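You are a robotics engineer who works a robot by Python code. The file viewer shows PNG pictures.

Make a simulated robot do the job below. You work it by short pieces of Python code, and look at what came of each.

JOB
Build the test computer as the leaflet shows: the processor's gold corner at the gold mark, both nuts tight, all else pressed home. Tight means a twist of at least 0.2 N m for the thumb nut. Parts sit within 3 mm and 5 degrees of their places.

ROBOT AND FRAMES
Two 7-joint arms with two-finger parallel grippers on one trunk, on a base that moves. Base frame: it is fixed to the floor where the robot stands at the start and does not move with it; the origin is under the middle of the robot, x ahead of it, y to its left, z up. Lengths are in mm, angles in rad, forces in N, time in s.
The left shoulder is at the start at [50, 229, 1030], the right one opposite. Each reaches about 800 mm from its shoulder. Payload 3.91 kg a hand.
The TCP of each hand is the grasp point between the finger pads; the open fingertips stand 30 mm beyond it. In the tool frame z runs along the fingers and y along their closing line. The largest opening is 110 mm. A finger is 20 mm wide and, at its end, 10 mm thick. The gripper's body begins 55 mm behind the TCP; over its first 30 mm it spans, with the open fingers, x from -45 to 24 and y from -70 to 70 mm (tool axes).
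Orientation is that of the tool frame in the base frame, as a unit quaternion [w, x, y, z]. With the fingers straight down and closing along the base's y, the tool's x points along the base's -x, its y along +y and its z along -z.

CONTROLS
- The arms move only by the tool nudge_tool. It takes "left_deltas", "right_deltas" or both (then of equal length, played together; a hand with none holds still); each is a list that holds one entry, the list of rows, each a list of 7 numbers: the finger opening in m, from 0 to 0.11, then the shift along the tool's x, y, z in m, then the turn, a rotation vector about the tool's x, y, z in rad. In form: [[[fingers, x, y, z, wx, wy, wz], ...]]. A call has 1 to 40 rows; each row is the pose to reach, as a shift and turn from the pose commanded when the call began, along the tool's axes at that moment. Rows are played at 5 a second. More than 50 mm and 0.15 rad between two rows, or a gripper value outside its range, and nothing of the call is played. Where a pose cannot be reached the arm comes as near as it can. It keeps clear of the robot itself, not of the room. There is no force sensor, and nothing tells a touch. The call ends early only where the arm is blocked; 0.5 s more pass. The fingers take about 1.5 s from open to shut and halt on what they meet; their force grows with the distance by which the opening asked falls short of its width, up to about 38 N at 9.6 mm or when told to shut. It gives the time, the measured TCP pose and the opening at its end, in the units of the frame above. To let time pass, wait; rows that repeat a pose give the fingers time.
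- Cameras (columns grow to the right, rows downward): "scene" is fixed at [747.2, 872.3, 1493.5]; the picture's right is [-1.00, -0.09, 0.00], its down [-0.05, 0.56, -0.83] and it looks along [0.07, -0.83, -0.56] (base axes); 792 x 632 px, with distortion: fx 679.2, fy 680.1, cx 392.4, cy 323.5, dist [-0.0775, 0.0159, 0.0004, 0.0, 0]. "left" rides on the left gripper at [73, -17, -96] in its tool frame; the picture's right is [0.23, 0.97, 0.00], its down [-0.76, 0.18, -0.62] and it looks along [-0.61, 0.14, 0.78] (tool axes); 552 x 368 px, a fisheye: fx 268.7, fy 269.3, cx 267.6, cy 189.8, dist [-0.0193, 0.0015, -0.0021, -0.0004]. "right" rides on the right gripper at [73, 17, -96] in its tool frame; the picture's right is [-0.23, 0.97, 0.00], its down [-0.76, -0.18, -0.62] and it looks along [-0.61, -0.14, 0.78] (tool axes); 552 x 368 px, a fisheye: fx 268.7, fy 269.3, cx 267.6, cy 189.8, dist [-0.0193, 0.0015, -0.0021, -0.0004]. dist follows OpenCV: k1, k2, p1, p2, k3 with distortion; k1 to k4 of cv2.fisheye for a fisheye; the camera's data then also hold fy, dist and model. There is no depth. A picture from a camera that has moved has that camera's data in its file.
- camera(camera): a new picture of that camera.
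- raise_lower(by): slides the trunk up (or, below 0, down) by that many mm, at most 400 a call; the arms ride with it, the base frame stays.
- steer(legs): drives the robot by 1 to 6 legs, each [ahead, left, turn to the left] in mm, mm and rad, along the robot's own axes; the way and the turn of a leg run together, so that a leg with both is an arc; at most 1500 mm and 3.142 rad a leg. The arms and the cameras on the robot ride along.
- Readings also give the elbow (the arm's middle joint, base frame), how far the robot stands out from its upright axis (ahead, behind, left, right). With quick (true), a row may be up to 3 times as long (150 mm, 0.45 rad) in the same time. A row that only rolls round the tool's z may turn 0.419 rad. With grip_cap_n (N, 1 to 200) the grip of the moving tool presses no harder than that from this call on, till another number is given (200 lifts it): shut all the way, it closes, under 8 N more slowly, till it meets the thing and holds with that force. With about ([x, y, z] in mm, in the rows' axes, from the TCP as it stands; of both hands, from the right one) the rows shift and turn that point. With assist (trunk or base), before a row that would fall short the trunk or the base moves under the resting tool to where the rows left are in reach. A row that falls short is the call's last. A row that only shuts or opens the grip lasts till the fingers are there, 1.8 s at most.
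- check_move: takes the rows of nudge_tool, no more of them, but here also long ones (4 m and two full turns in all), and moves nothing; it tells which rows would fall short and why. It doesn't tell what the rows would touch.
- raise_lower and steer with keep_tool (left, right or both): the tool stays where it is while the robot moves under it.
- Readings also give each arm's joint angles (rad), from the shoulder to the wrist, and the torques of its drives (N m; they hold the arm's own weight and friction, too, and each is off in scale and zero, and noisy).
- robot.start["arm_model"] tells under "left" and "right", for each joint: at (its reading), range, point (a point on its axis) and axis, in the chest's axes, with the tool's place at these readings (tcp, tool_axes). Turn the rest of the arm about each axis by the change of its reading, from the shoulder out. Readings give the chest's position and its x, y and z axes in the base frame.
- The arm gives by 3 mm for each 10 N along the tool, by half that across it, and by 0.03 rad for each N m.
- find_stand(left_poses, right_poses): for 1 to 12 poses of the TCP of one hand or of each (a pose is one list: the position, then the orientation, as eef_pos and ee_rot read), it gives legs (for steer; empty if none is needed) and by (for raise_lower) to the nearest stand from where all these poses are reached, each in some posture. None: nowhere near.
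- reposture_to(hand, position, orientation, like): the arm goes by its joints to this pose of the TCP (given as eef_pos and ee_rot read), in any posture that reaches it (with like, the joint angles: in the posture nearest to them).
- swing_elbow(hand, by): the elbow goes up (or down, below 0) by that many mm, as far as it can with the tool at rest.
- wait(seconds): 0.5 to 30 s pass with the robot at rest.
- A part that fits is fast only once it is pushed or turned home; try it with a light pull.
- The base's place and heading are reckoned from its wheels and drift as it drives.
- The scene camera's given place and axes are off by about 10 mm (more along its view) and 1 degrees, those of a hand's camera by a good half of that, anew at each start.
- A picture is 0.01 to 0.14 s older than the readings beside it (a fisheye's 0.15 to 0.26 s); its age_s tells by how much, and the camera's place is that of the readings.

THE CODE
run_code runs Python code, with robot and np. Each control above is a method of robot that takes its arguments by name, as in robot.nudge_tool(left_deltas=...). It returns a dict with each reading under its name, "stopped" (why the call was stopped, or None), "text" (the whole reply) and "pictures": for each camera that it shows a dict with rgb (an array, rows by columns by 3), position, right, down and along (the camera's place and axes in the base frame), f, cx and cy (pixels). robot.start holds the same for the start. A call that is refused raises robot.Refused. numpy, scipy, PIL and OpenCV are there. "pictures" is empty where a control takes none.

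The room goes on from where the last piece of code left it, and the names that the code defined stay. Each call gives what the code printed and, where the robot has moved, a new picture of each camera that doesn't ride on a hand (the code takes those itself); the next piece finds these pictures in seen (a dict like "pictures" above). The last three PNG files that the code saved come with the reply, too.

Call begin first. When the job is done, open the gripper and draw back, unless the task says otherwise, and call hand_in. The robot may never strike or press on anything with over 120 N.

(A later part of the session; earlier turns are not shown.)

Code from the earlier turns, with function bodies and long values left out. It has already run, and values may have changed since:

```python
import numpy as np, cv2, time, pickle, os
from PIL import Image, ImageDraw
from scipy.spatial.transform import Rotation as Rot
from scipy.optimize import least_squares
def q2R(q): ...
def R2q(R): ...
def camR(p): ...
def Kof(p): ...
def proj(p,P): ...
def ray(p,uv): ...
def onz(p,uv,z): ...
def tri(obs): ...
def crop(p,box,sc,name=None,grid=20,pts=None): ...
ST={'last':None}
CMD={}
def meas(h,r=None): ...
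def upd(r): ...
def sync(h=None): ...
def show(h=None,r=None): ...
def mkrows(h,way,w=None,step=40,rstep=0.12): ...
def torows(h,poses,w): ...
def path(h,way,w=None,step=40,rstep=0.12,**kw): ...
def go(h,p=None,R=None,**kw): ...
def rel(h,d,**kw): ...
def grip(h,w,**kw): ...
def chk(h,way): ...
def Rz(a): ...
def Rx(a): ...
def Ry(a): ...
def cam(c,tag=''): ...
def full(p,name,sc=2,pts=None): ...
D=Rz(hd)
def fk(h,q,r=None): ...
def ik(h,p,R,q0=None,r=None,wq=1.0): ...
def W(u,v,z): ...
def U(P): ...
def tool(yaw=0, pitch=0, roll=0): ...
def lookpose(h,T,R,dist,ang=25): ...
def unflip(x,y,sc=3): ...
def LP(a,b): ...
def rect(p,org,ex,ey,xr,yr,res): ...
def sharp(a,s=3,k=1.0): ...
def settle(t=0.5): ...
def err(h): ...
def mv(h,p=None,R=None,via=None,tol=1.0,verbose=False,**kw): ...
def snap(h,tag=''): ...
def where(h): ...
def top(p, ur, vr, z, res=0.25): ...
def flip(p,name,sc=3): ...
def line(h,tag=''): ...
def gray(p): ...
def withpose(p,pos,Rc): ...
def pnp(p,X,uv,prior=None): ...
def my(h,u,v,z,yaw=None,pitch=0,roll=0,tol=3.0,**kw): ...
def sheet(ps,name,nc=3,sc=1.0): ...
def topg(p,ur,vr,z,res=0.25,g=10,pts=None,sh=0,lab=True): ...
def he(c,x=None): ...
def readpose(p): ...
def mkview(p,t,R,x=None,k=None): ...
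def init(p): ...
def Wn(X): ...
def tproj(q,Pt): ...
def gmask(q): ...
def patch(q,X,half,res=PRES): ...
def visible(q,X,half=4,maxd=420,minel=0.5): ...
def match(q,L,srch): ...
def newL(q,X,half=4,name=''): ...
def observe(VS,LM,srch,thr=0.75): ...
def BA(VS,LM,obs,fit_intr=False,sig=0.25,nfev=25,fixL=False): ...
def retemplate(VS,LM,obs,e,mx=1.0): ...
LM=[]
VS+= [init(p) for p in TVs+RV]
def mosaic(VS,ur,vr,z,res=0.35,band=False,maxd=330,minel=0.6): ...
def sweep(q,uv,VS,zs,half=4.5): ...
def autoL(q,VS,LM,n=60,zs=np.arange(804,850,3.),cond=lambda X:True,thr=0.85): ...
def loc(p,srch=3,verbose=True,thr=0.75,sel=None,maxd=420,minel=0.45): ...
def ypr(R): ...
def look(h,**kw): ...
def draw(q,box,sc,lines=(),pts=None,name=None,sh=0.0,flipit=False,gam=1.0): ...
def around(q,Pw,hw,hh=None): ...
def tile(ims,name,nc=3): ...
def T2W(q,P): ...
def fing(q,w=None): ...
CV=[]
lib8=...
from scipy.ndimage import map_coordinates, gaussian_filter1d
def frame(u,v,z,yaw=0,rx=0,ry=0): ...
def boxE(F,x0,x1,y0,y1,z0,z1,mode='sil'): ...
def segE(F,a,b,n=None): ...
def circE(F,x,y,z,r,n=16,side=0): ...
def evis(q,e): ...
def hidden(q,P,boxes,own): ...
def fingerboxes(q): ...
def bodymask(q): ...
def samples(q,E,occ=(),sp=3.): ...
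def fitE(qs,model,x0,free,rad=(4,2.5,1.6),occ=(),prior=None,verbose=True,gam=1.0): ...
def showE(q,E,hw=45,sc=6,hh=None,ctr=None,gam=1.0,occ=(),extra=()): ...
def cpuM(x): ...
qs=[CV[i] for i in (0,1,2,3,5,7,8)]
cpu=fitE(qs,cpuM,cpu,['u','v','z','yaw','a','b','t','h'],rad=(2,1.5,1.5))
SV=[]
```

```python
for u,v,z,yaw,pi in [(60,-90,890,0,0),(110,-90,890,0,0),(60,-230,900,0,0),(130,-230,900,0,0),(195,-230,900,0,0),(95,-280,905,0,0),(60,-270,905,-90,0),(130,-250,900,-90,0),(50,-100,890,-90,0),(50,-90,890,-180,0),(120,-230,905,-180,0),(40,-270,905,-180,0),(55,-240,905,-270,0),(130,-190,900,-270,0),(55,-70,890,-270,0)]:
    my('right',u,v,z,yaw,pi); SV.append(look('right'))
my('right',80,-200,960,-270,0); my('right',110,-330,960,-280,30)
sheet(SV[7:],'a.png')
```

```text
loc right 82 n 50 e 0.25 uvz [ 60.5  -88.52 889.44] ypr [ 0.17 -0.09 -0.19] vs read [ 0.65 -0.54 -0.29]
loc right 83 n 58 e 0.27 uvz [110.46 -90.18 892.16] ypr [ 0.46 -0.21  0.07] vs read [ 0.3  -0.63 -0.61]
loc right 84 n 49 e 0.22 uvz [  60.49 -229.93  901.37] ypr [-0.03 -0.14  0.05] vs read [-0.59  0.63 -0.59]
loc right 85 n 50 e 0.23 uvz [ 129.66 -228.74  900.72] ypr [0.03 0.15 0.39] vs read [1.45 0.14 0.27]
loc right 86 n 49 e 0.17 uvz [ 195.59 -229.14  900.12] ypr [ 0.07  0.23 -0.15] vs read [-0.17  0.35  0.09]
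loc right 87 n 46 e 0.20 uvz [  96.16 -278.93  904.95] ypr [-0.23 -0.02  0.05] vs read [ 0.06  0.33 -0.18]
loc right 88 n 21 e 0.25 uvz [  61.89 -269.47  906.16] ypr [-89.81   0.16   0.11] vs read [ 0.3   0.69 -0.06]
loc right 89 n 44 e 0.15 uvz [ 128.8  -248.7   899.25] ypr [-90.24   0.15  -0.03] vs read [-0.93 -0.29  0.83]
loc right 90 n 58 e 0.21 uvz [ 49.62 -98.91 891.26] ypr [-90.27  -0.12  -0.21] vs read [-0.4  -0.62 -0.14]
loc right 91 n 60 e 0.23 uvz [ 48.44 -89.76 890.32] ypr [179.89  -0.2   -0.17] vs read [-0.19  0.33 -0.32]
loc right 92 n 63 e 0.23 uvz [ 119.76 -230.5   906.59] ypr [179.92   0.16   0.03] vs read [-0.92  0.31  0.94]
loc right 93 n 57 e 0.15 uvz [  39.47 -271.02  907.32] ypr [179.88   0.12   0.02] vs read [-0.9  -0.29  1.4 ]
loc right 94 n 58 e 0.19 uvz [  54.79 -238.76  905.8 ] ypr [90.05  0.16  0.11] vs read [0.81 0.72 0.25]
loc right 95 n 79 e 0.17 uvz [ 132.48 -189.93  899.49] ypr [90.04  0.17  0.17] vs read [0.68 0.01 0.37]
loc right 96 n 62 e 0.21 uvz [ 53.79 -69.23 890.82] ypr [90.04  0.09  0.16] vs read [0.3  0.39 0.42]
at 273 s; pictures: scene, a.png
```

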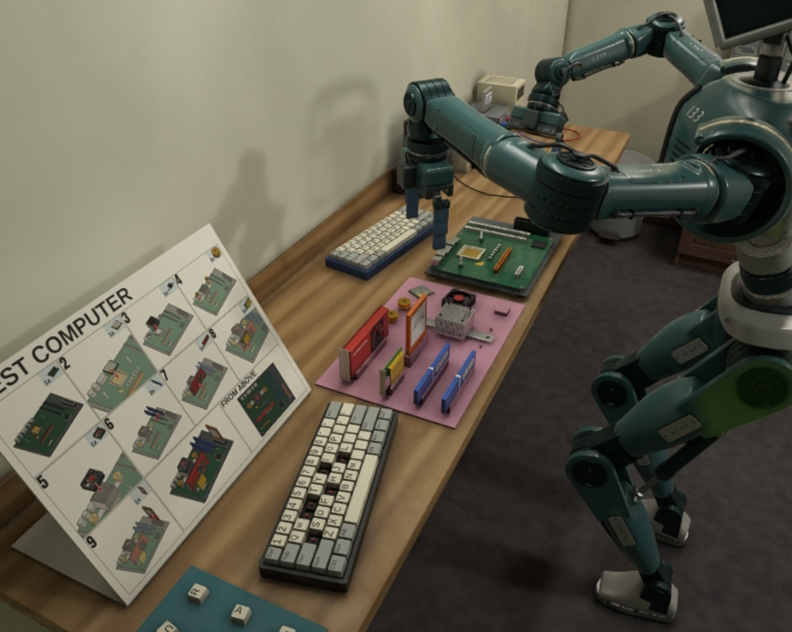

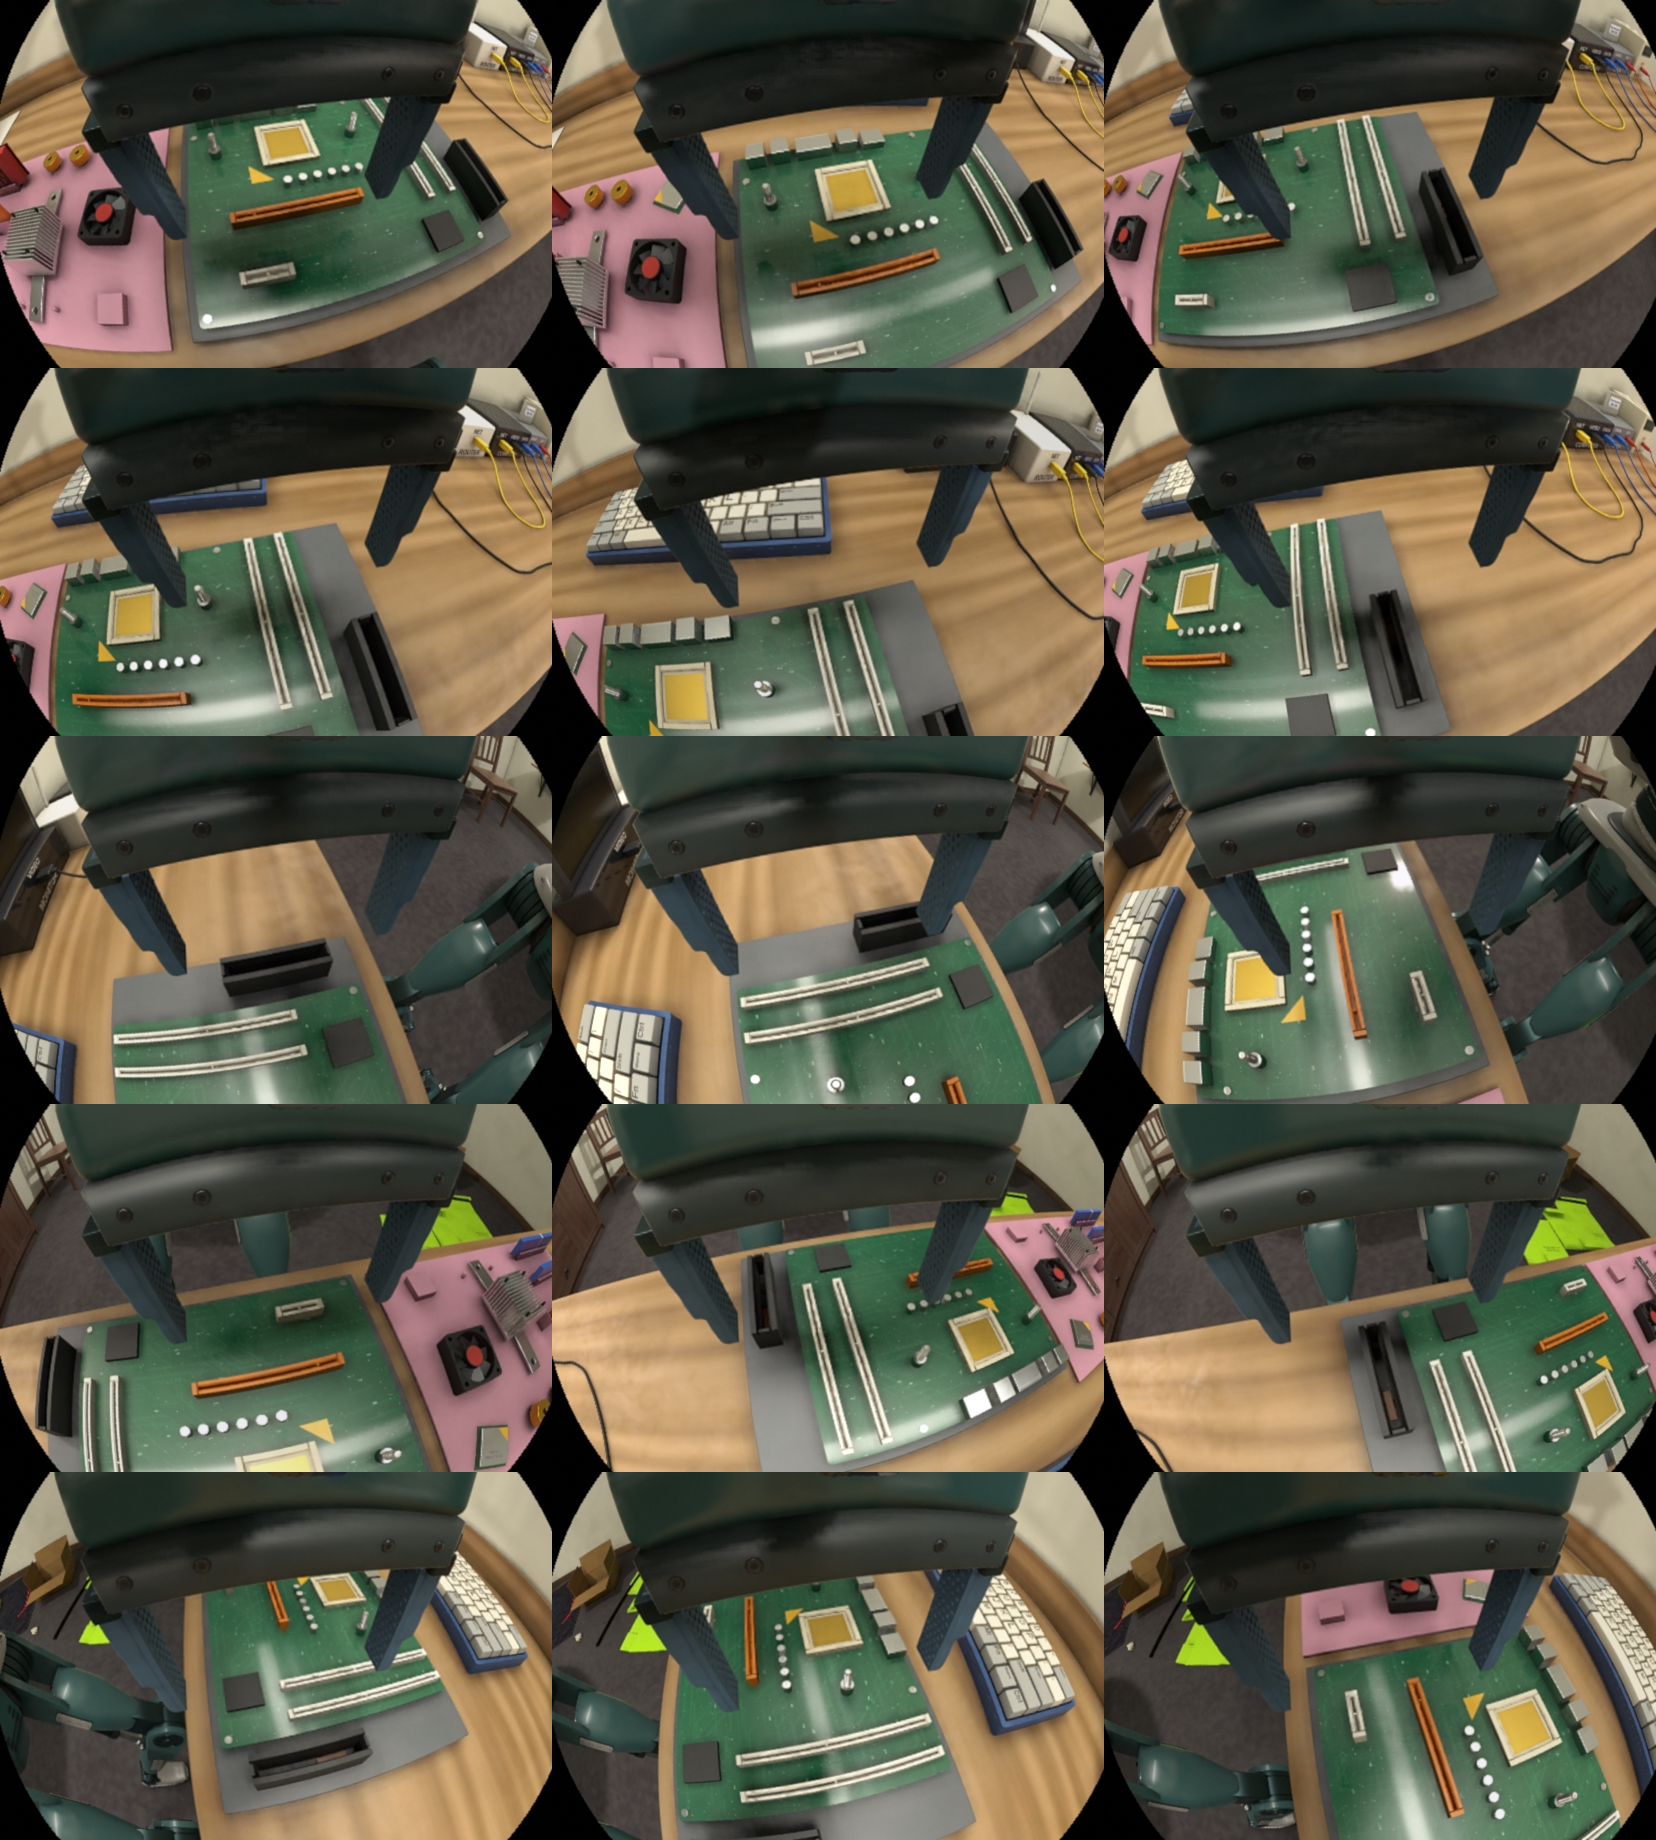

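```python
t0=time.time()
nOld=len(VS); VS=VS+CV+SV
obs=observe(VS,LM,2,0.8); e=BA(VS,LM,obs,fit_intr=True,nfev=6,sig=0.15); retemplate(VS,LM,obs,e,0.6)
for L in LM:
    if L['on'] and L['e']>0.33: L['on']=False
obs=observe(VS,LM,1.4,0.8); e=BA(VS,LM,obs,fit_intr=True,nfev=6,sig=0.15); retemplate(VS,LM,obs,e,0.6)
CV=VS[nOld:nOld+len(CV)]; SV=VS[nOld+len(CV):]
sp=np.array([L['X'] for L in LM if L['name']=='speck' and L['on']]); print(np.sort(sp[:,2])); 
sp=sp[np.abs(sp[:,2]-np.median(sp[:,2]))<0.6]; A=np.c_[sp[:,:2],np.ones(len(sp))]; c=np.linalg.lstsq(A,sp[:,2],rcond=None)[0]; print('plane',c*[1000,1000,1],(A@c-sp[:,2]).std(),sp[:,2].mean())
print(sum(L['on'] for L in LM),time.time()-t0)
```

```text
BA it 5 obs 4007 med err 0.162 90% 0.44 HE [ 2.87  0.13  1.38 -1.96 -0.41  0.63] [ 6.8   1.87 -3.64  0.63  1.28  0.49] sd [0.12 0.11 0.34 0.08 0.07 0.1  0.14 0.12 0.35 0.1  0.08 0.11] intr [ 0.74  0.86 -0.17 -0.35] [ 0.86  0.77  0.15 -0.28] pose dev [0.45 0.34 0.49 0.14 0.14 0.16]
BA it 5 obs 3822 med err 0.153 90% 0.39 HE [ 2.86  0.13  1.35 -2.   -0.42  0.62] [ 6.76  1.87 -3.64  0.58  1.26  0.46] sd [0.12 0.1  0.34 0.08 0.06 0.1  0.14 0.12 0.34 0.1  0.08 0.11] intr [ 0.77  0.91 -0.11 -0.35] [ 0.83  0.86  0.2  -0.26] pose dev [0.45 0.35 0.49 0.15 0.14 0.16]
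[819.35 819.39 819.42 819.42 819.43 819.44 819.45 819.46 819.48 819.48 819.48 819.48 819.49 819.49 819.5  819.5  819.51 819.51 819.51 819.51 819.52 819.52
 819.52 819.54 819.54 819.58 819.61 819.62 819.63 819.63 819.65 819.71 819.72 819.75 819.77 819.83 819.88 820.59 825.12]
plane [  1.4    0.27 819.46] 0.09683108332729892 819.5496064151415
155 43.198662757873535
at 273 s; pictures: none, as the robot has not moved
```

```python
def sockM(x):
    F=frame(x['u'],x['v'],0,x['yaw']); a=x['a']; g=x['g']
    E=boxE(F,-a,a,-a,a,x['zt']-.01,x['zt'],'top')+boxE(F,-g,g,-g,g,x['zg']-.01,x['zg'],'top')
    for e_ in E: e_['box']=None
    return E
qs=[SV[i] for i in (0,1,2,3,4,5,6,8,20,21)]
sock=fitE(qs,sockM,dict(u=146.3,v=-111,yaw=0,a=24.2,g=17,zt=823.5,zg=821.5),['u','v','yaw','a','g','zt','zg'],rad=(2.5,1.5,1.5))
tile([showE(q,sockM(sock),50) for q in qs[:6]],'a.png')
def studM(x):
    F=frame(x['u'],x['v'],0,0)
    return circE(F,0,0,x['zs'],x['rs'],14,side=1)+circE(F,0,0,x['zt'],x['rt'],10,side=1)+circE(F,0,0,x['zb'],x['rs'],14,side=-1)
def studM2(x,q):
    E=studM(x); c=W(x['u'],x['v'],0); d=q['position']-c; d[2]=0; d/=np.linalg.norm(d); n=np.array([-d[1],d[0],0])
    for s in (-1,1): E+=segE((c,np.eye(3)),s*n*x['rt']+[0,0,x['zs']+4],s*n*x['rt']+[0,0,x['zt']])
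    return E
ims=[]; studs=[]
for v0 in (-49,-173):
    qq=[q for q in SV if visible(q,(146,v0,830),6,230,0.3) and visible(q,(146,v0,845),4,230,0.3)]
    s=fitE(qq,studM2,dict(u=146.3,v=v0,zs=828,rs=4.5,zt=845,rt=2.5,zb=819.5),['u','v','zs','rs','zt','rt'],rad=(3,2,1.5)); studs.append(s)
    ims+=[showE(q,studM2(s,q),28,7) for q in qq[:8]]
tile(ims,'b.png',4)
```

```text
fit n 1198 med 0.09 u=145.71(0.02) v=-111.35(0.02) yaw=0.23(0.08) a=24.18(0.02) g=16.84(0.03) zt=824.90(0.04) zg=822.27(0.06)
fit n 133 med 0.21 u=145.45(0.11) v=-49.47(0.08) zs=829.81(0.47) rs=4.80(0.09) zt=845.77(0.42) rt=2.20(0.17)
fit n 194 med 0.21 u=146.01(0.06) v=-173.25(0.08) zs=829.60(0.36) rs=4.92(0.07) zt=845.34(0.31) rt=2.39(0.13)
at 273 s; pictures: a.png, b.png
```

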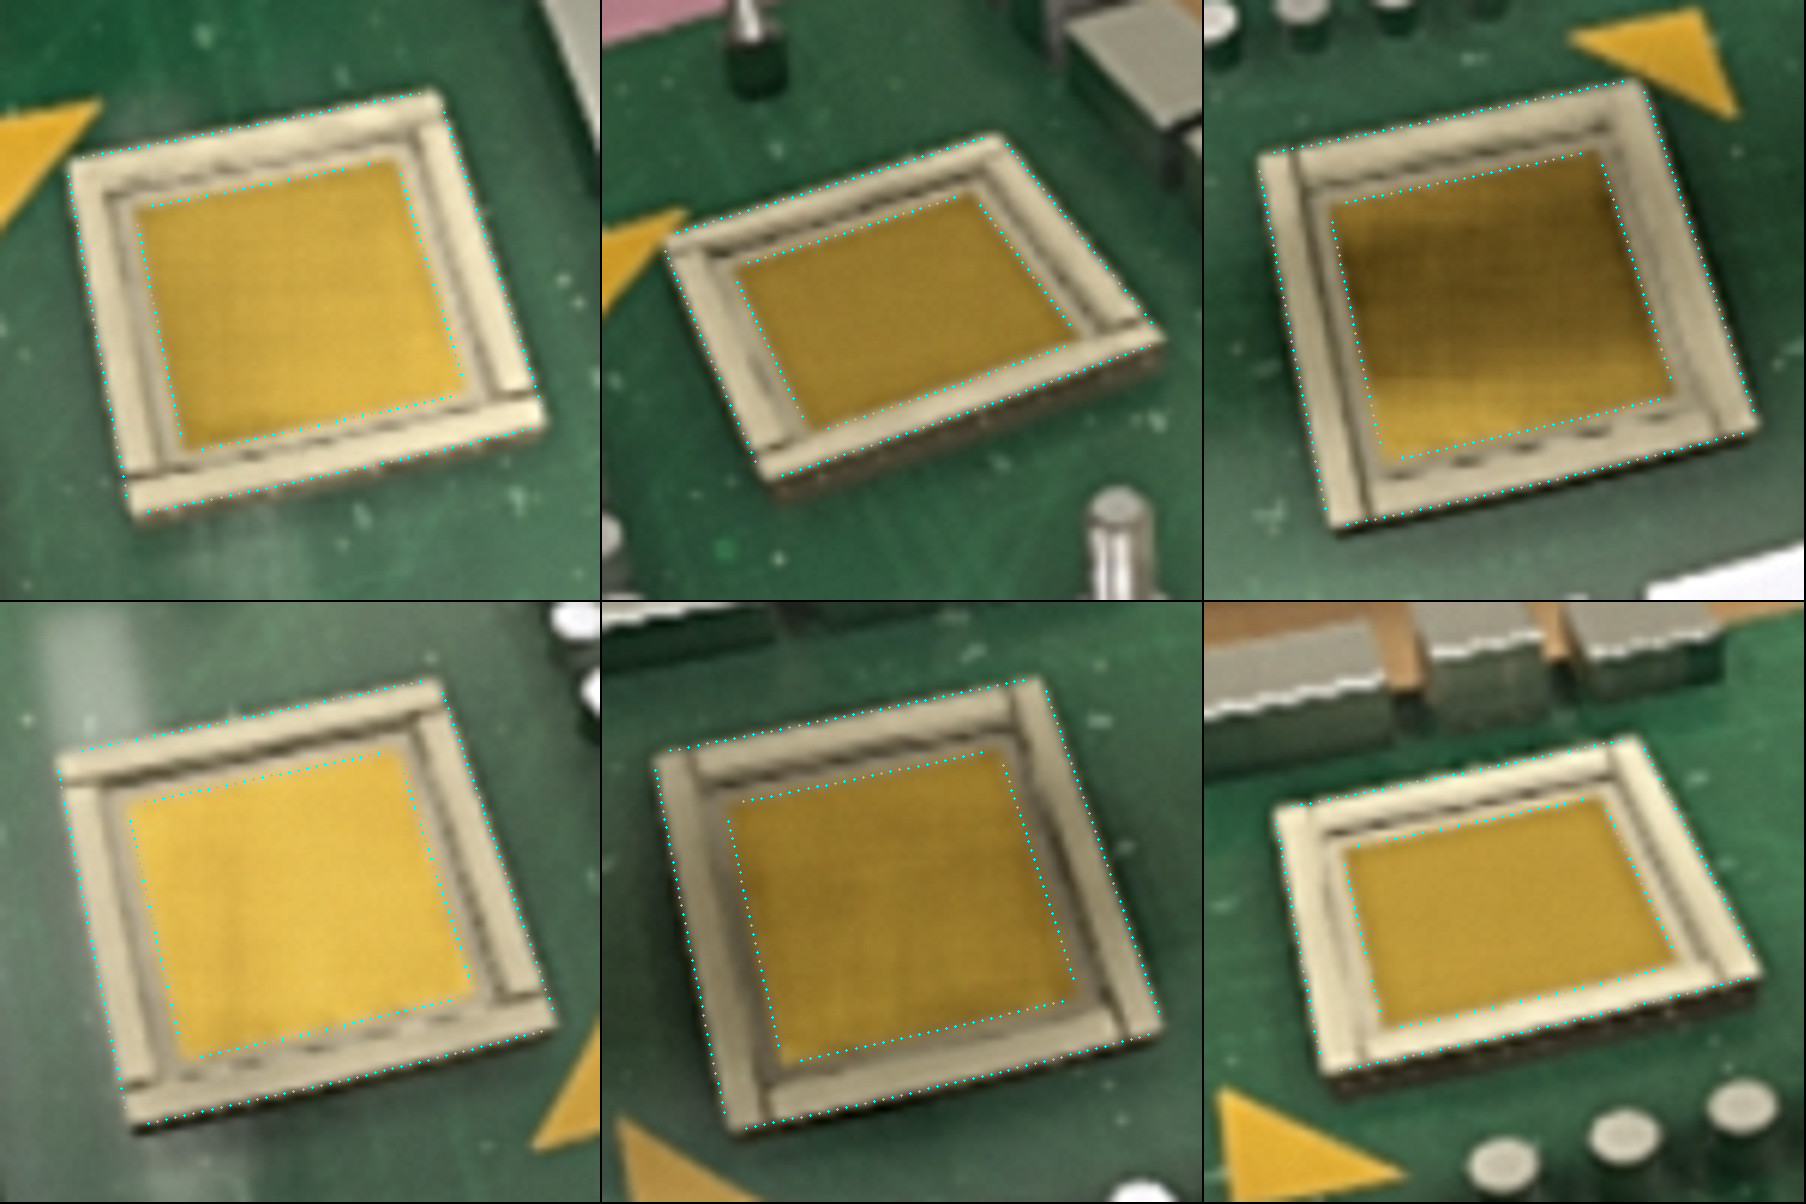

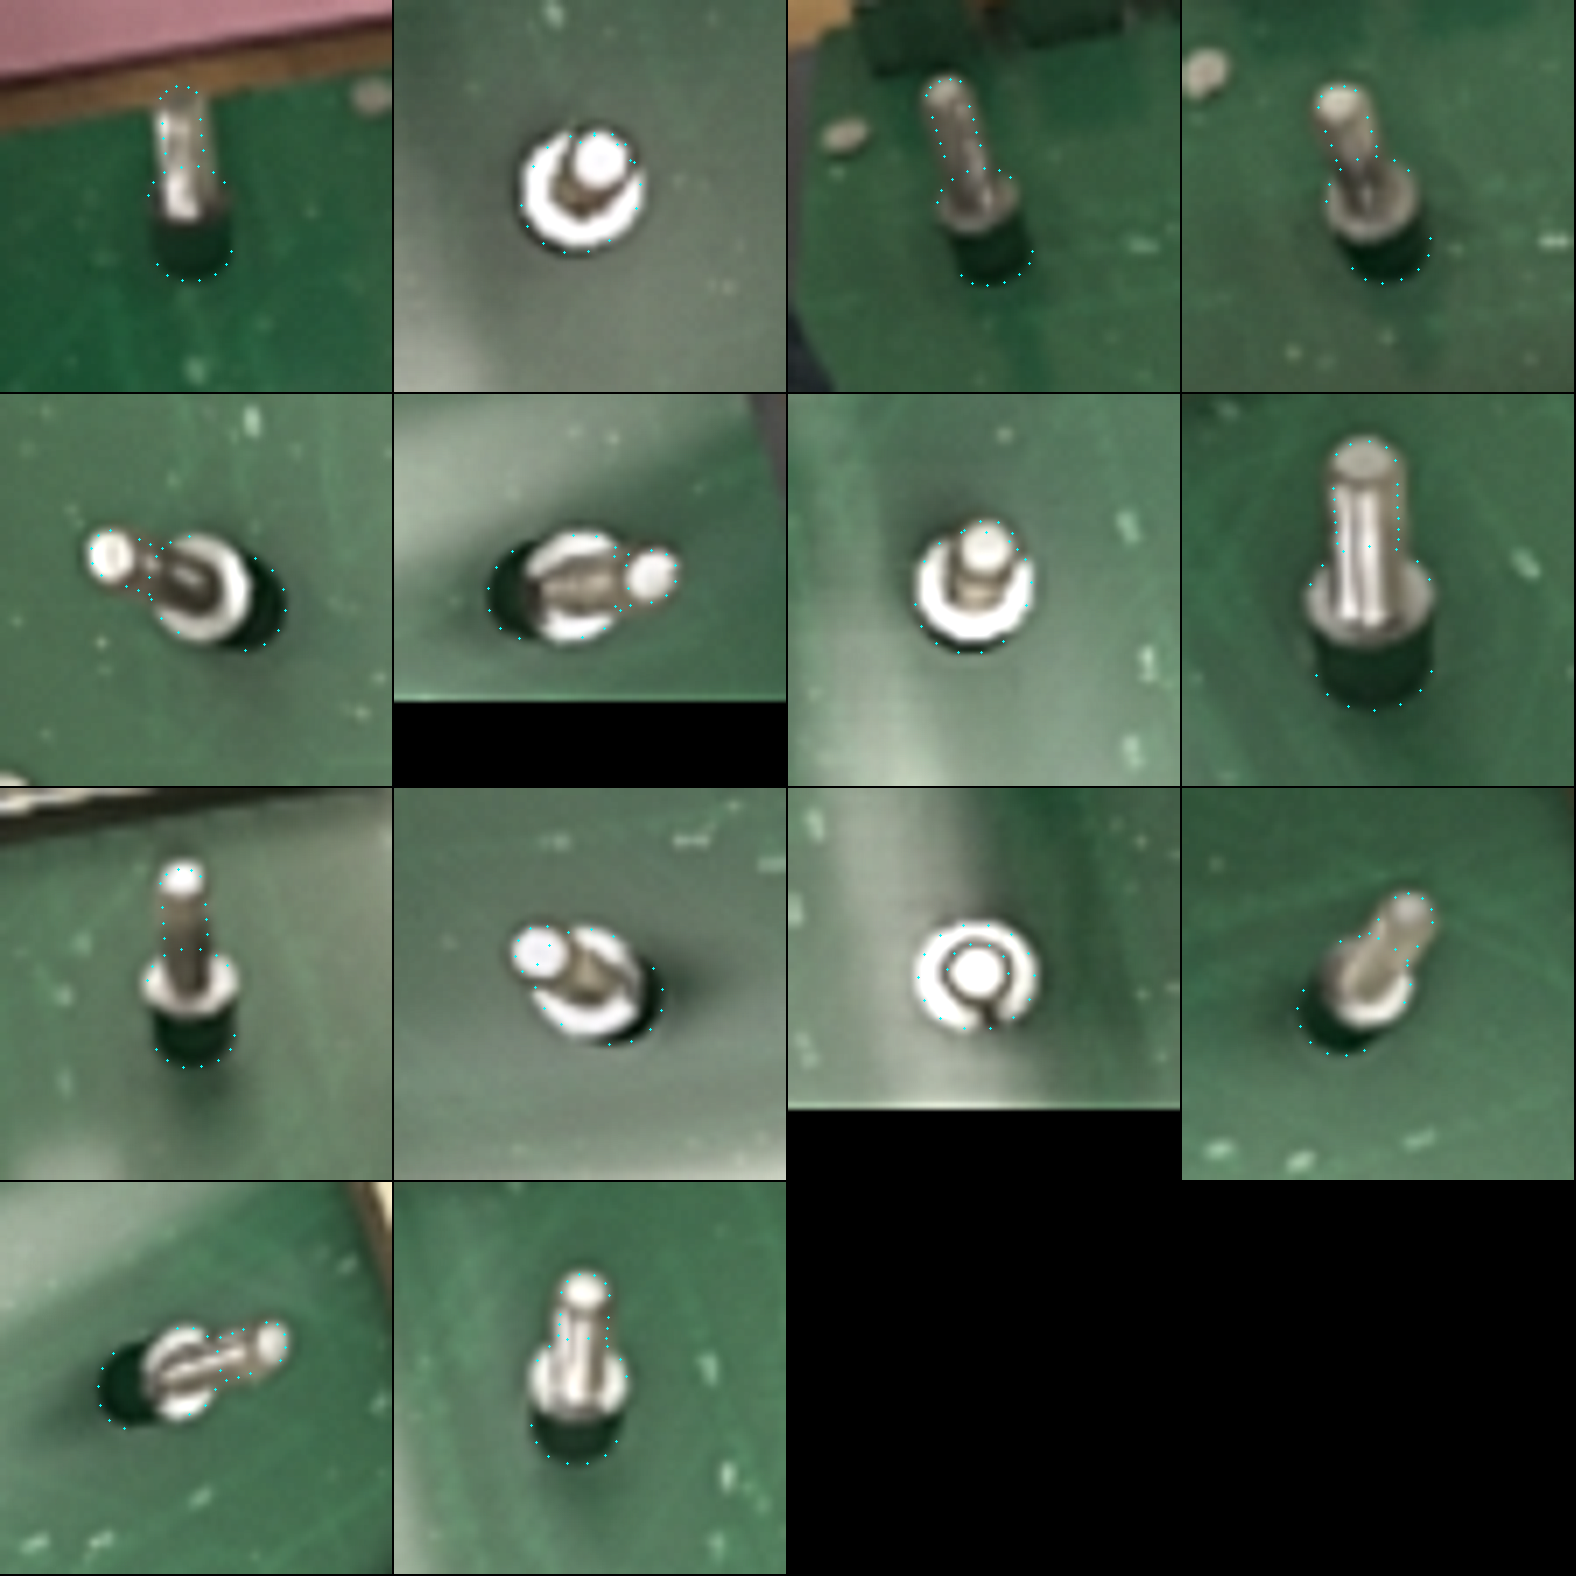

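```python
lib9=r'''
def off(u0,u1,v0,v1,z0=0,z1=2000):
    n=0
    for L in LM:
        X=L['X']
        if L['on'] and u0<X[0]<u1 and v0<X[1]<v1 and z0<X[2]<z1: L['on']=False; n+=1
    return n
def servo(h,p,R,tol=0.25,rtol=0.15,n=6,gain=1.0,axes=(1,1,1),q=None,verbose=True,**kw):
    for i in range(n+1):
        if q is None or i>0: q=look(h,verbose=False,**kw)
        e=((p-q['t'])@D)*np.array(axes); er=Rot.from_matrix(R@q['Rt'].T).as_rotvec()
        if verbose: print('  servo',i,'n',q['n'],'e %.2f'%q['e'],'err',e,'rot',np.degrees(er@D))
        if q['n']<6: print('  few landmarks'); break
        if np.abs(e).max()<tol and np.degrees(np.abs(er).max())<rtol or i==n: break
        if np.linalg.norm(e)>12: print('  too far'); break
        g=gain if i<2 else 0.7*gain
        r=go(h,CMD[h][0]+g*(D@e),Rot.from_rotvec(g*er).as_matrix()@CMD[h][1])
        if r.get('stopped'): break
    return q
def dz(h,d,step=5,**kw): return rel(h,[0,0,d],step=step,**kw)
def stat(q):
    h=q['cam']; print('  at',U(q['t']),'ypr',ypr(q['Rt']),'cmd-act',(CMD[h][0]-q['t'])@D,'w',q['w'],'n',q['n'],'e %.2f'%q['e'],'tau',ST['last'][h+'_joint torques'])
'''
open('lib9.py','w').write(lib9); exec(lib9)
qs=[CV[i] for i in (0,1,2,3,5,7,8)]
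cpu=fitE(qs,cpuM,dict(cpu,t=1.5),['u','v','z','yaw','b','h'],rad=(2,1.5,1.5))
print([ (np.round(L['X'],1)) for L in LM if L['on'] and L['X'][1]>-5 and L['X'][2]<812])
yc=cpu['yaw']+90
my('left',cpu['u'],cpu['v'],930,yc); grip('left',50)
my('left',cpu['u'],cpu['v'],848,yc)
q=servo('left',W(cpu['u'],cpu['v'],845),tool(yc)); stat(q)
flip(q,'a.png',2)
```

```text
fit n 674 med 0.24 u=188.01(0.04) v=49.45(0.04) z=805.45(0.10) yaw=-27.08(0.16) b=15.80(0.05) h=3.90(0.17)
[array([165.7,  42.3, 806.4]), array([ 14.2,  36.3, 807.9]), array([192.4,  63.6, 809.7]), array([ -4.6,   7. , 804.1]), array([194.2,  31.1, 807.8]), array([181.4,  69.8, 807.8]), array([143.7, 143.1, 810. ]), array([ 24. , 113.4, 805.3]), array([153.2, 134.8, 810.4]), array([ 21.7, 141.6, 809.5]), array([ 25.3, 168.3, 804.6]), array([211.1,  56. , 806.9]), array([ 22.6, 239.8, 804.3]), array([ 63.9, 229.4, 811.9]), array([122.4, 300.3, 806.1]), array([230.3,   7.1, 804.5]), array([112.7, 195.7, 805.4])]
  servo 0 n 13 e 0.28 err [ 0.2  -0.09 -3.45] rot [-0.28 -0.11 -0.2 ]
  servo 1 n 12 e 0.29 err [ 0.35 -0.31  0.68] rot [ 0.23  0.09 -0.18]
  servo 2 n 13 e 0.27 err [ 0.77 -0.14  0.42] rot [ 0.18  0.15 -0.16]
  servo 3 n 13 e 0.23 err [-0.09  0.39 -0.02] rot [-0.27 -0.11 -0.19]
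  servo 4 n 12 e 0.35 err [-0.03  0.68 -1.05] rot [-0.27 -0.13  0.39]
  servo 5 n 13 e 0.19 err [0.13 0.44 1.02] rot [ 0.18  0.13 -0.12]
  servo 6 n 13 e 0.31 err [ 0.12  0.2  -0.09] rot [ 0.19  0.13 -0.15]
  at [187.89  49.25 845.09] ypr [63.07 -0.11 -0.2 ] cmd-act [1.22 0.76 0.41] w 49.6 n 13 e 0.31 tau [15.37, 1.01, 5.93, -0.56, -0.12, -0.12, 0.07]
at 285 s; pictures: scene, a.png
```

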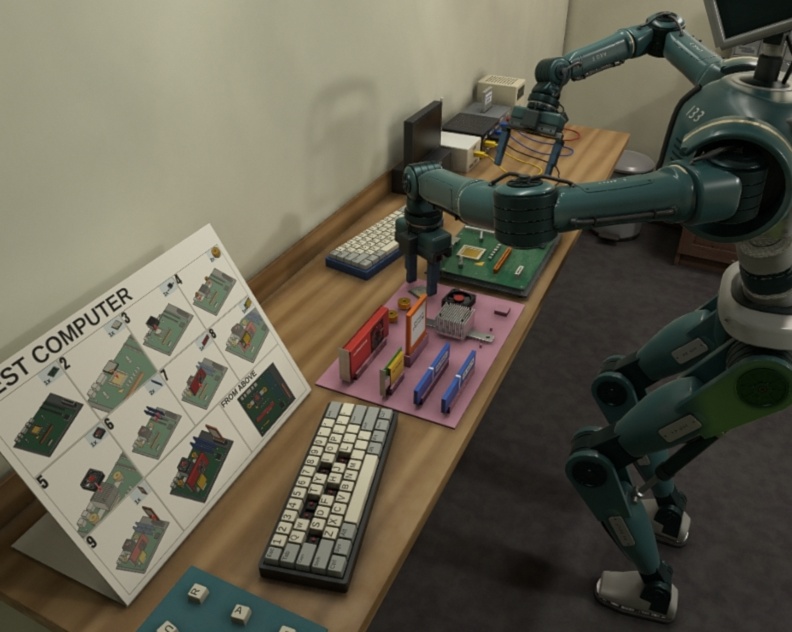

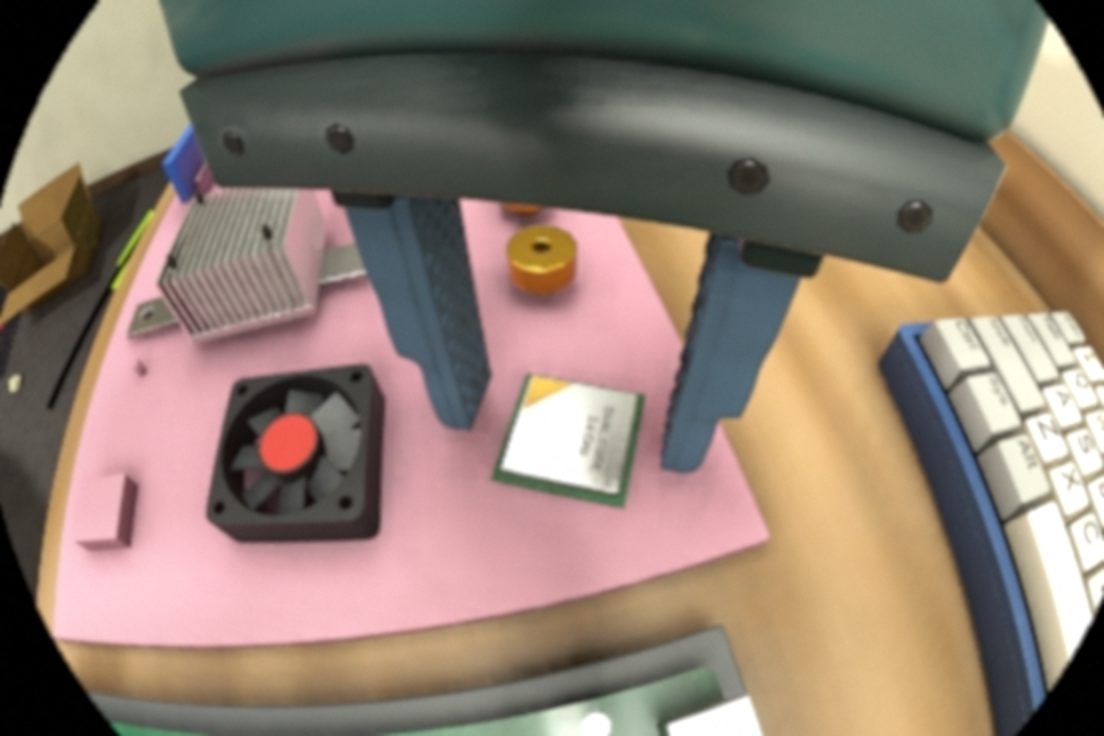

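```python
dz('left',-6); q=look('left',verbose=False); stat(q)
for i in range(7):
    dz('left',-1); q=look('left',verbose=False); stat(q)
    if (q['t']-CMD['left'][0])[2]>2.0: break
draw(q,(180,40,390,200),6,fing(q),name='a.png',flipit=True,sh=0.4)
```

```text
at [187.78  49.69 839.22] ypr [63.08 -0.12 -0.18] cmd-act [1.33 0.32 0.28] w 49.6 n 12 e 0.22 tau [15.5, 1.1, 6.14, -0.22, -0.08, -0.07, 0.06]
  at [187.76  49.64 838.31] ypr [63.06 -0.12 -0.21] cmd-act [1.35 0.36 0.19] w 49.6 n 12 e 0.25 tau [15.33, 0.8, 6.35, 0.01, -0.1, -0.05, 0.04]
  at [187.72  49.56 838.31] ypr [63.06 -0.12 -0.2 ] cmd-act [ 1.38  0.44 -0.81] w 49.6 n 13 e 0.30 tau [15.55, 1.24, 6.37, -0.31, -0.13, -0.11, 0.06]
  at [188.67  50.01 836.23] ypr [63.08 -0.09 -0.17] cmd-act [ 0.43 -0.01  0.27] w 49.6 n 13 e 0.34 tau [15.19, 1.15, 6.22, -0.65, -0.1, -0.03, 0.08]
  at [188.65  50.1  835.17] ypr [63.07 -0.18 -0.19] cmd-act [ 0.45 -0.1   0.32] w 49.6 n 12 e 0.33 tau [15.2, 0.31, 6.22, -0.35, -0.11, -0.14, 0.09]
  at [188.69  49.92 834.84] ypr [63.06 -0.14 -0.1 ] cmd-act [ 0.41  0.08 -0.34] w 49.6 n 12 e 0.43 tau [14.51, 0.67, 5.4, -0.31, -0.1, -0.07, 0.02]
  at [188.57  49.91 834.85] ypr [63.05 -0.04 -0.14] cmd-act [ 0.54  0.09 -1.36] w 49.6 n 12 e 0.40 tau [13.02, -0.17, 5.07, 0.29, 0.32, 0.01, 0.06]
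  at [188.53  49.94 834.91] ypr [63.08  0.02 -0.16] cmd-act [ 0.57  0.07 -2.42] w 49.5 n 11 e 0.53 tau [12.2, 0.99, 4.18, 0.37, 0.19, 0.19, 0.09]
at 293 s; pictures: scene, a.png
```

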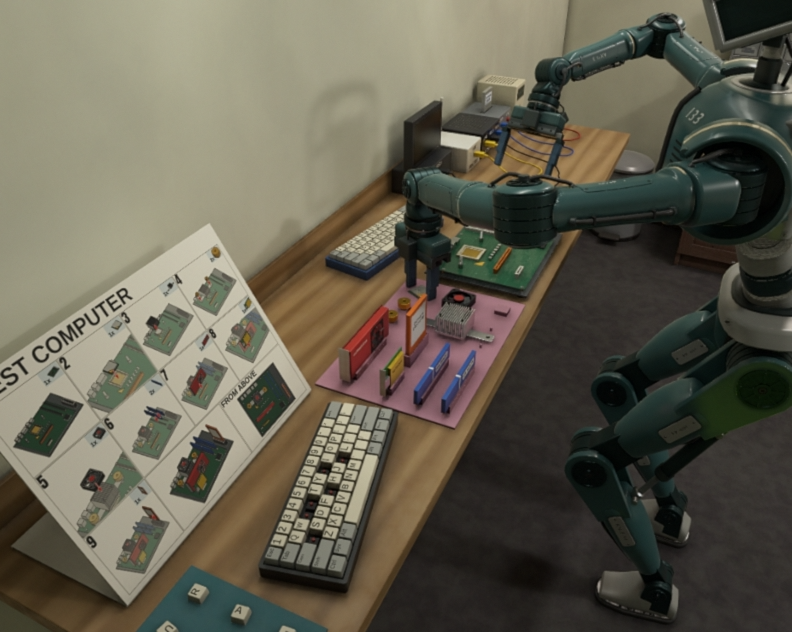

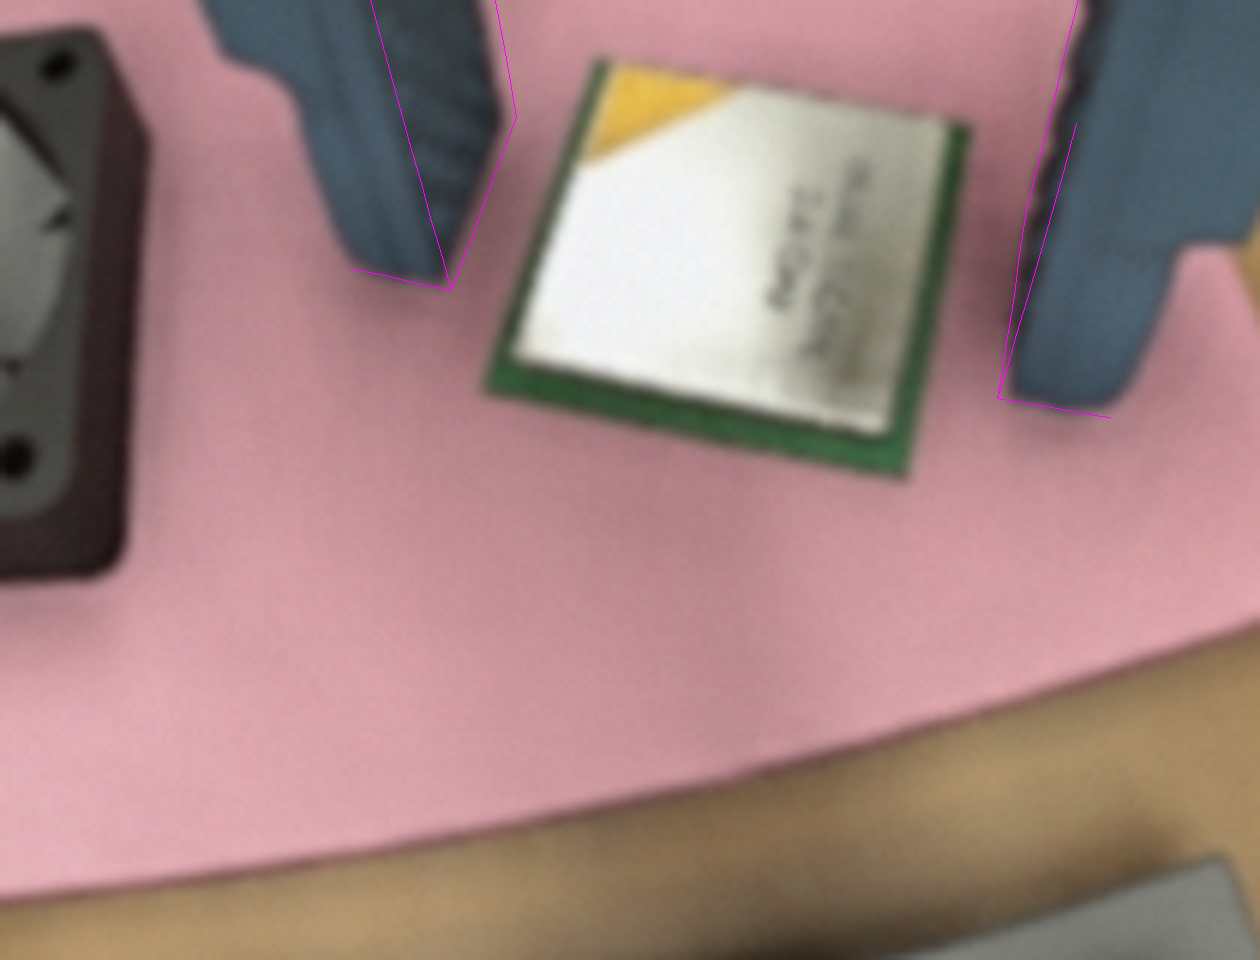

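```python
dz('left',3.2); q=look('left',verbose=False); stat(q)
for i in range(4):
    ez=835.55-q['t'][2]
    if abs(ez)<0.25: break
    dz('left',0.8*ez); q=look('left',verbose=False); stat(q)
```

```text
at [186.98  50.52 834.92] ypr [63.08 -0.14 -0.09] cmd-act [ 2.12 -0.51  0.78] w 49.6 n 12 e 0.35 tau [15.11, 1.29, 6.31, -0.6, -0.1, -0.15, 0.1]
  at [188.06  51.   835.93] ypr [63.08 -0.09 -0.11] cmd-act [ 1.05 -0.99  0.27] w 49.5 n 13 e 0.47 tau [15.73, 0.55, 6.11, -0.42, -0.11, -0.09, 0.03]
  at [188.49  49.94 834.97] ypr [63.07 -0.06 -0.12] cmd-act [0.62 0.07 0.93] w 49.5 n 11 e 0.55 tau [15.43, 1.27, 6.33, -0.42, -0.14, -0.1, 0.05]
  at [188.47  49.94 836.13] ypr [63.09 -0.05 -0.15] cmd-act [0.63 0.06 0.23] w 49.5 n 12 e 0.42 tau [15.62, 0.78, 5.79, -0.28, -0.1, -0.14, 0.06]
  at [188.53  49.96 835.11] ypr [63.03 -0.12 -0.16] cmd-act [0.57 0.05 0.79] w 49.5 n 12 e 0.45 tau [15.29, 0.41, 6.51, -0.25, -0.07, -0.1, 0.1]
at 298 s; pictures: scene
```

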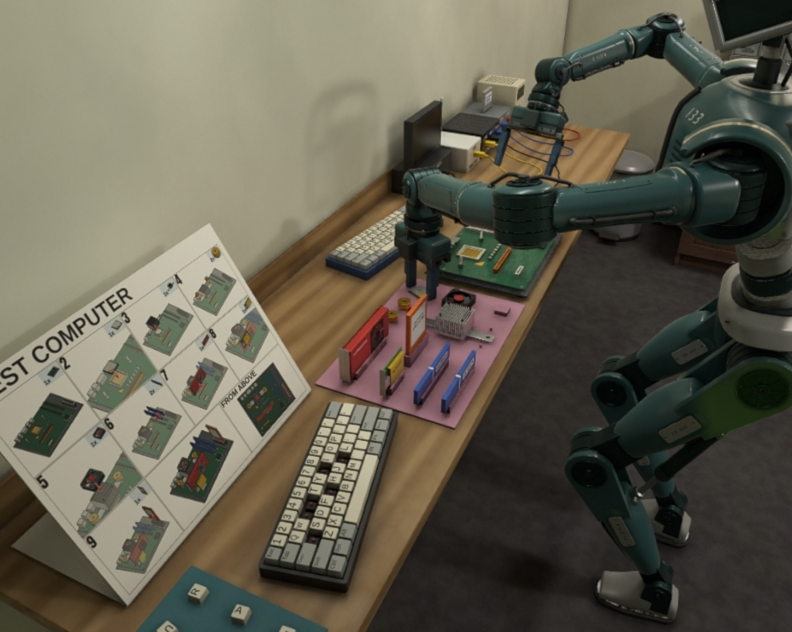

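```python
q0=q
r=grip('left',0,grip_cap_n=10); settle(1.0); print(r['left_gripper_width'])
q=look('left',verbose=False); stat(q)
c1=fitE([q],cpuM,dict(cpu),['u','v','yaw'],rad=(2,1.5))
tile([showE(q,cpuM(c1),70,7)],'a.png',1)
```

```text
36.8
  at [188.49  49.82 835.16] ypr [63.01 -0.12 -0.15] cmd-act [0.62 0.18 0.74] w 36.9 n 9 e 0.44 tau [15.27, 1.06, 6.09, -0.29, -0.17, -0.08, 0.09]
fit n 108 med 0.33 u=188.12(0.10) v=49.14(0.08) yaw=-26.79(0.33)
at 301 s; pictures: scene, a.png
```

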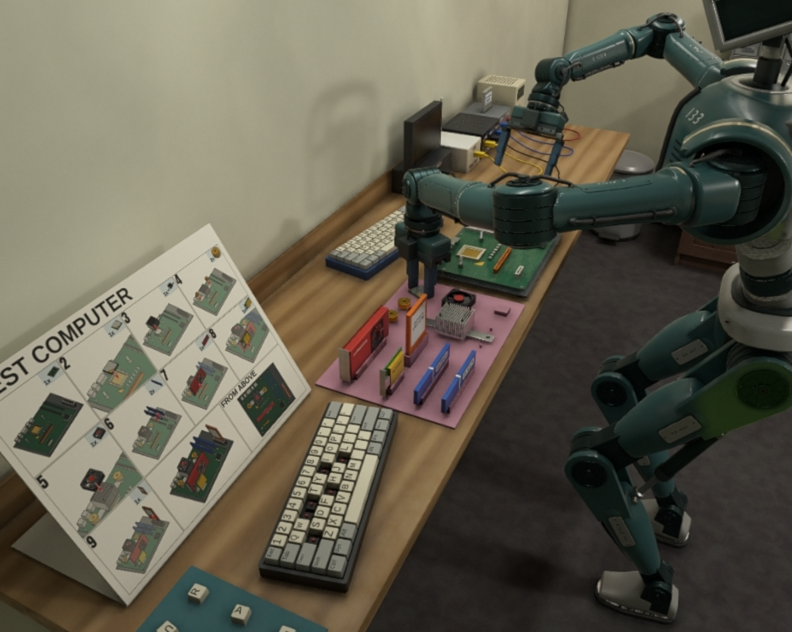

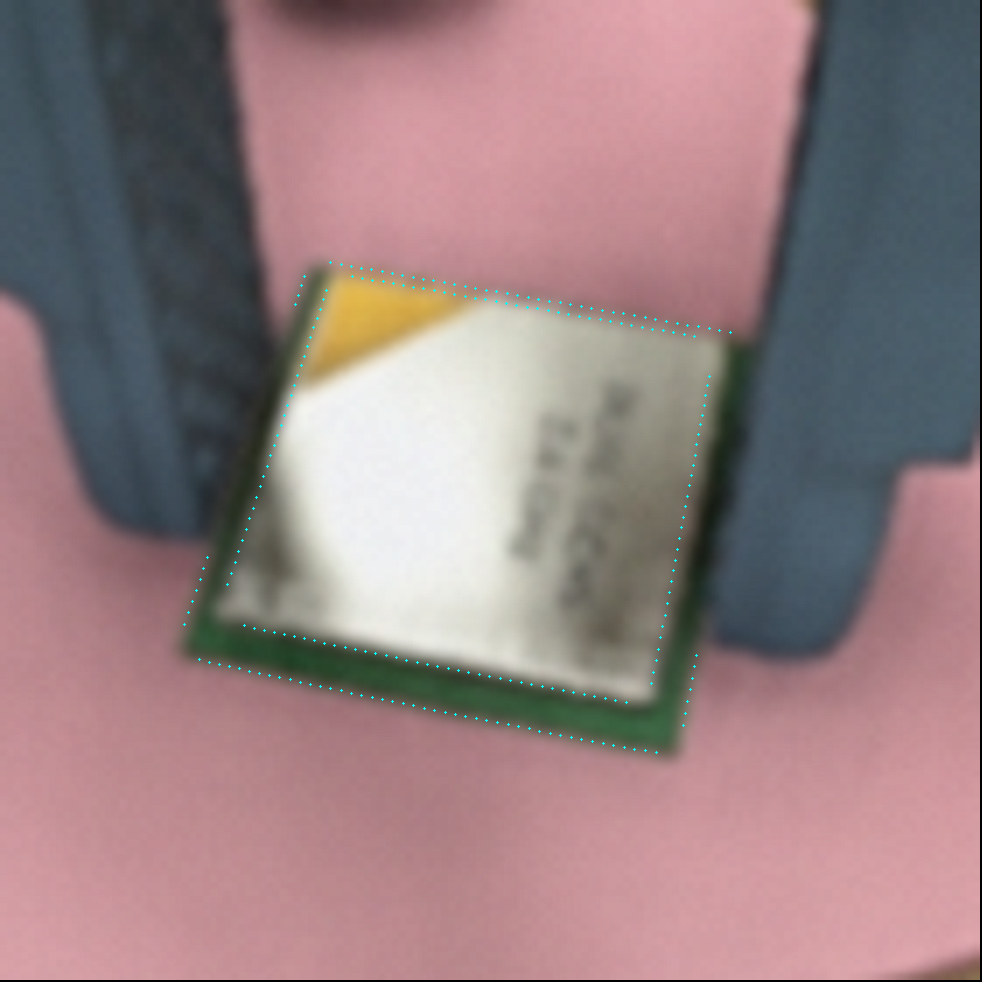

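```python
def inhand(q,F): # part frame in the tool frame
    return q['Rt'].T@(F[0]-q['t']), q['Rt'].T@F[1]
def heldF(q,G): return q['t']+q['Rt']@G[0], q['Rt']@G[1]
def toolfor(F,G):
    R=F[1]@G[1].T; return F[0]-R@G[0],R
def Fpar(F):
    a=Rot.from_matrix(D.T@F[1]).as_euler('ZYX',degrees=True); u=U(F[0]); return dict(u=u[0],v=u[1],z=u[2],yaw=a[0],ry=a[1],rx=a[2])
def xF(x): return frame(x['u'],x['v'],x['z'],x['yaw'],x.get('rx',0),x.get('ry',0))
qg=q
G=inhand(qg,frame(188.05,49.3,805.1,-27.0)); print(G)
off(160,218,20,80)
dz('left',12,step=3); q=look('left',verbose=False); stat(q)
x=dict(cpu,**Fpar(heldF(q,G)))
tile([showE(qg,cpuM(dict(cpu,**Fpar(heldF(qg,G)))),55,7),showE(q,cpuM(x),55,7)],'a.png',2)
```

```text
(array([ 0.6 ,  0.23, 30.07]), array([[ 0., -1.,  0.],
       [-1., -0., -0.],
       [ 0., -0., -1.]]))
  at [187.1   50.36 847.5 ] ypr [63.07 -0.08 -0.19] cmd-act [ 2.   -0.36  0.4 ] w 36.9 n 12 e 0.16 tau [15.06, 0.34, 5.92, -0.41, -0.1, -0.05, 0.1]
at 303 s; pictures: scene, a.png
```

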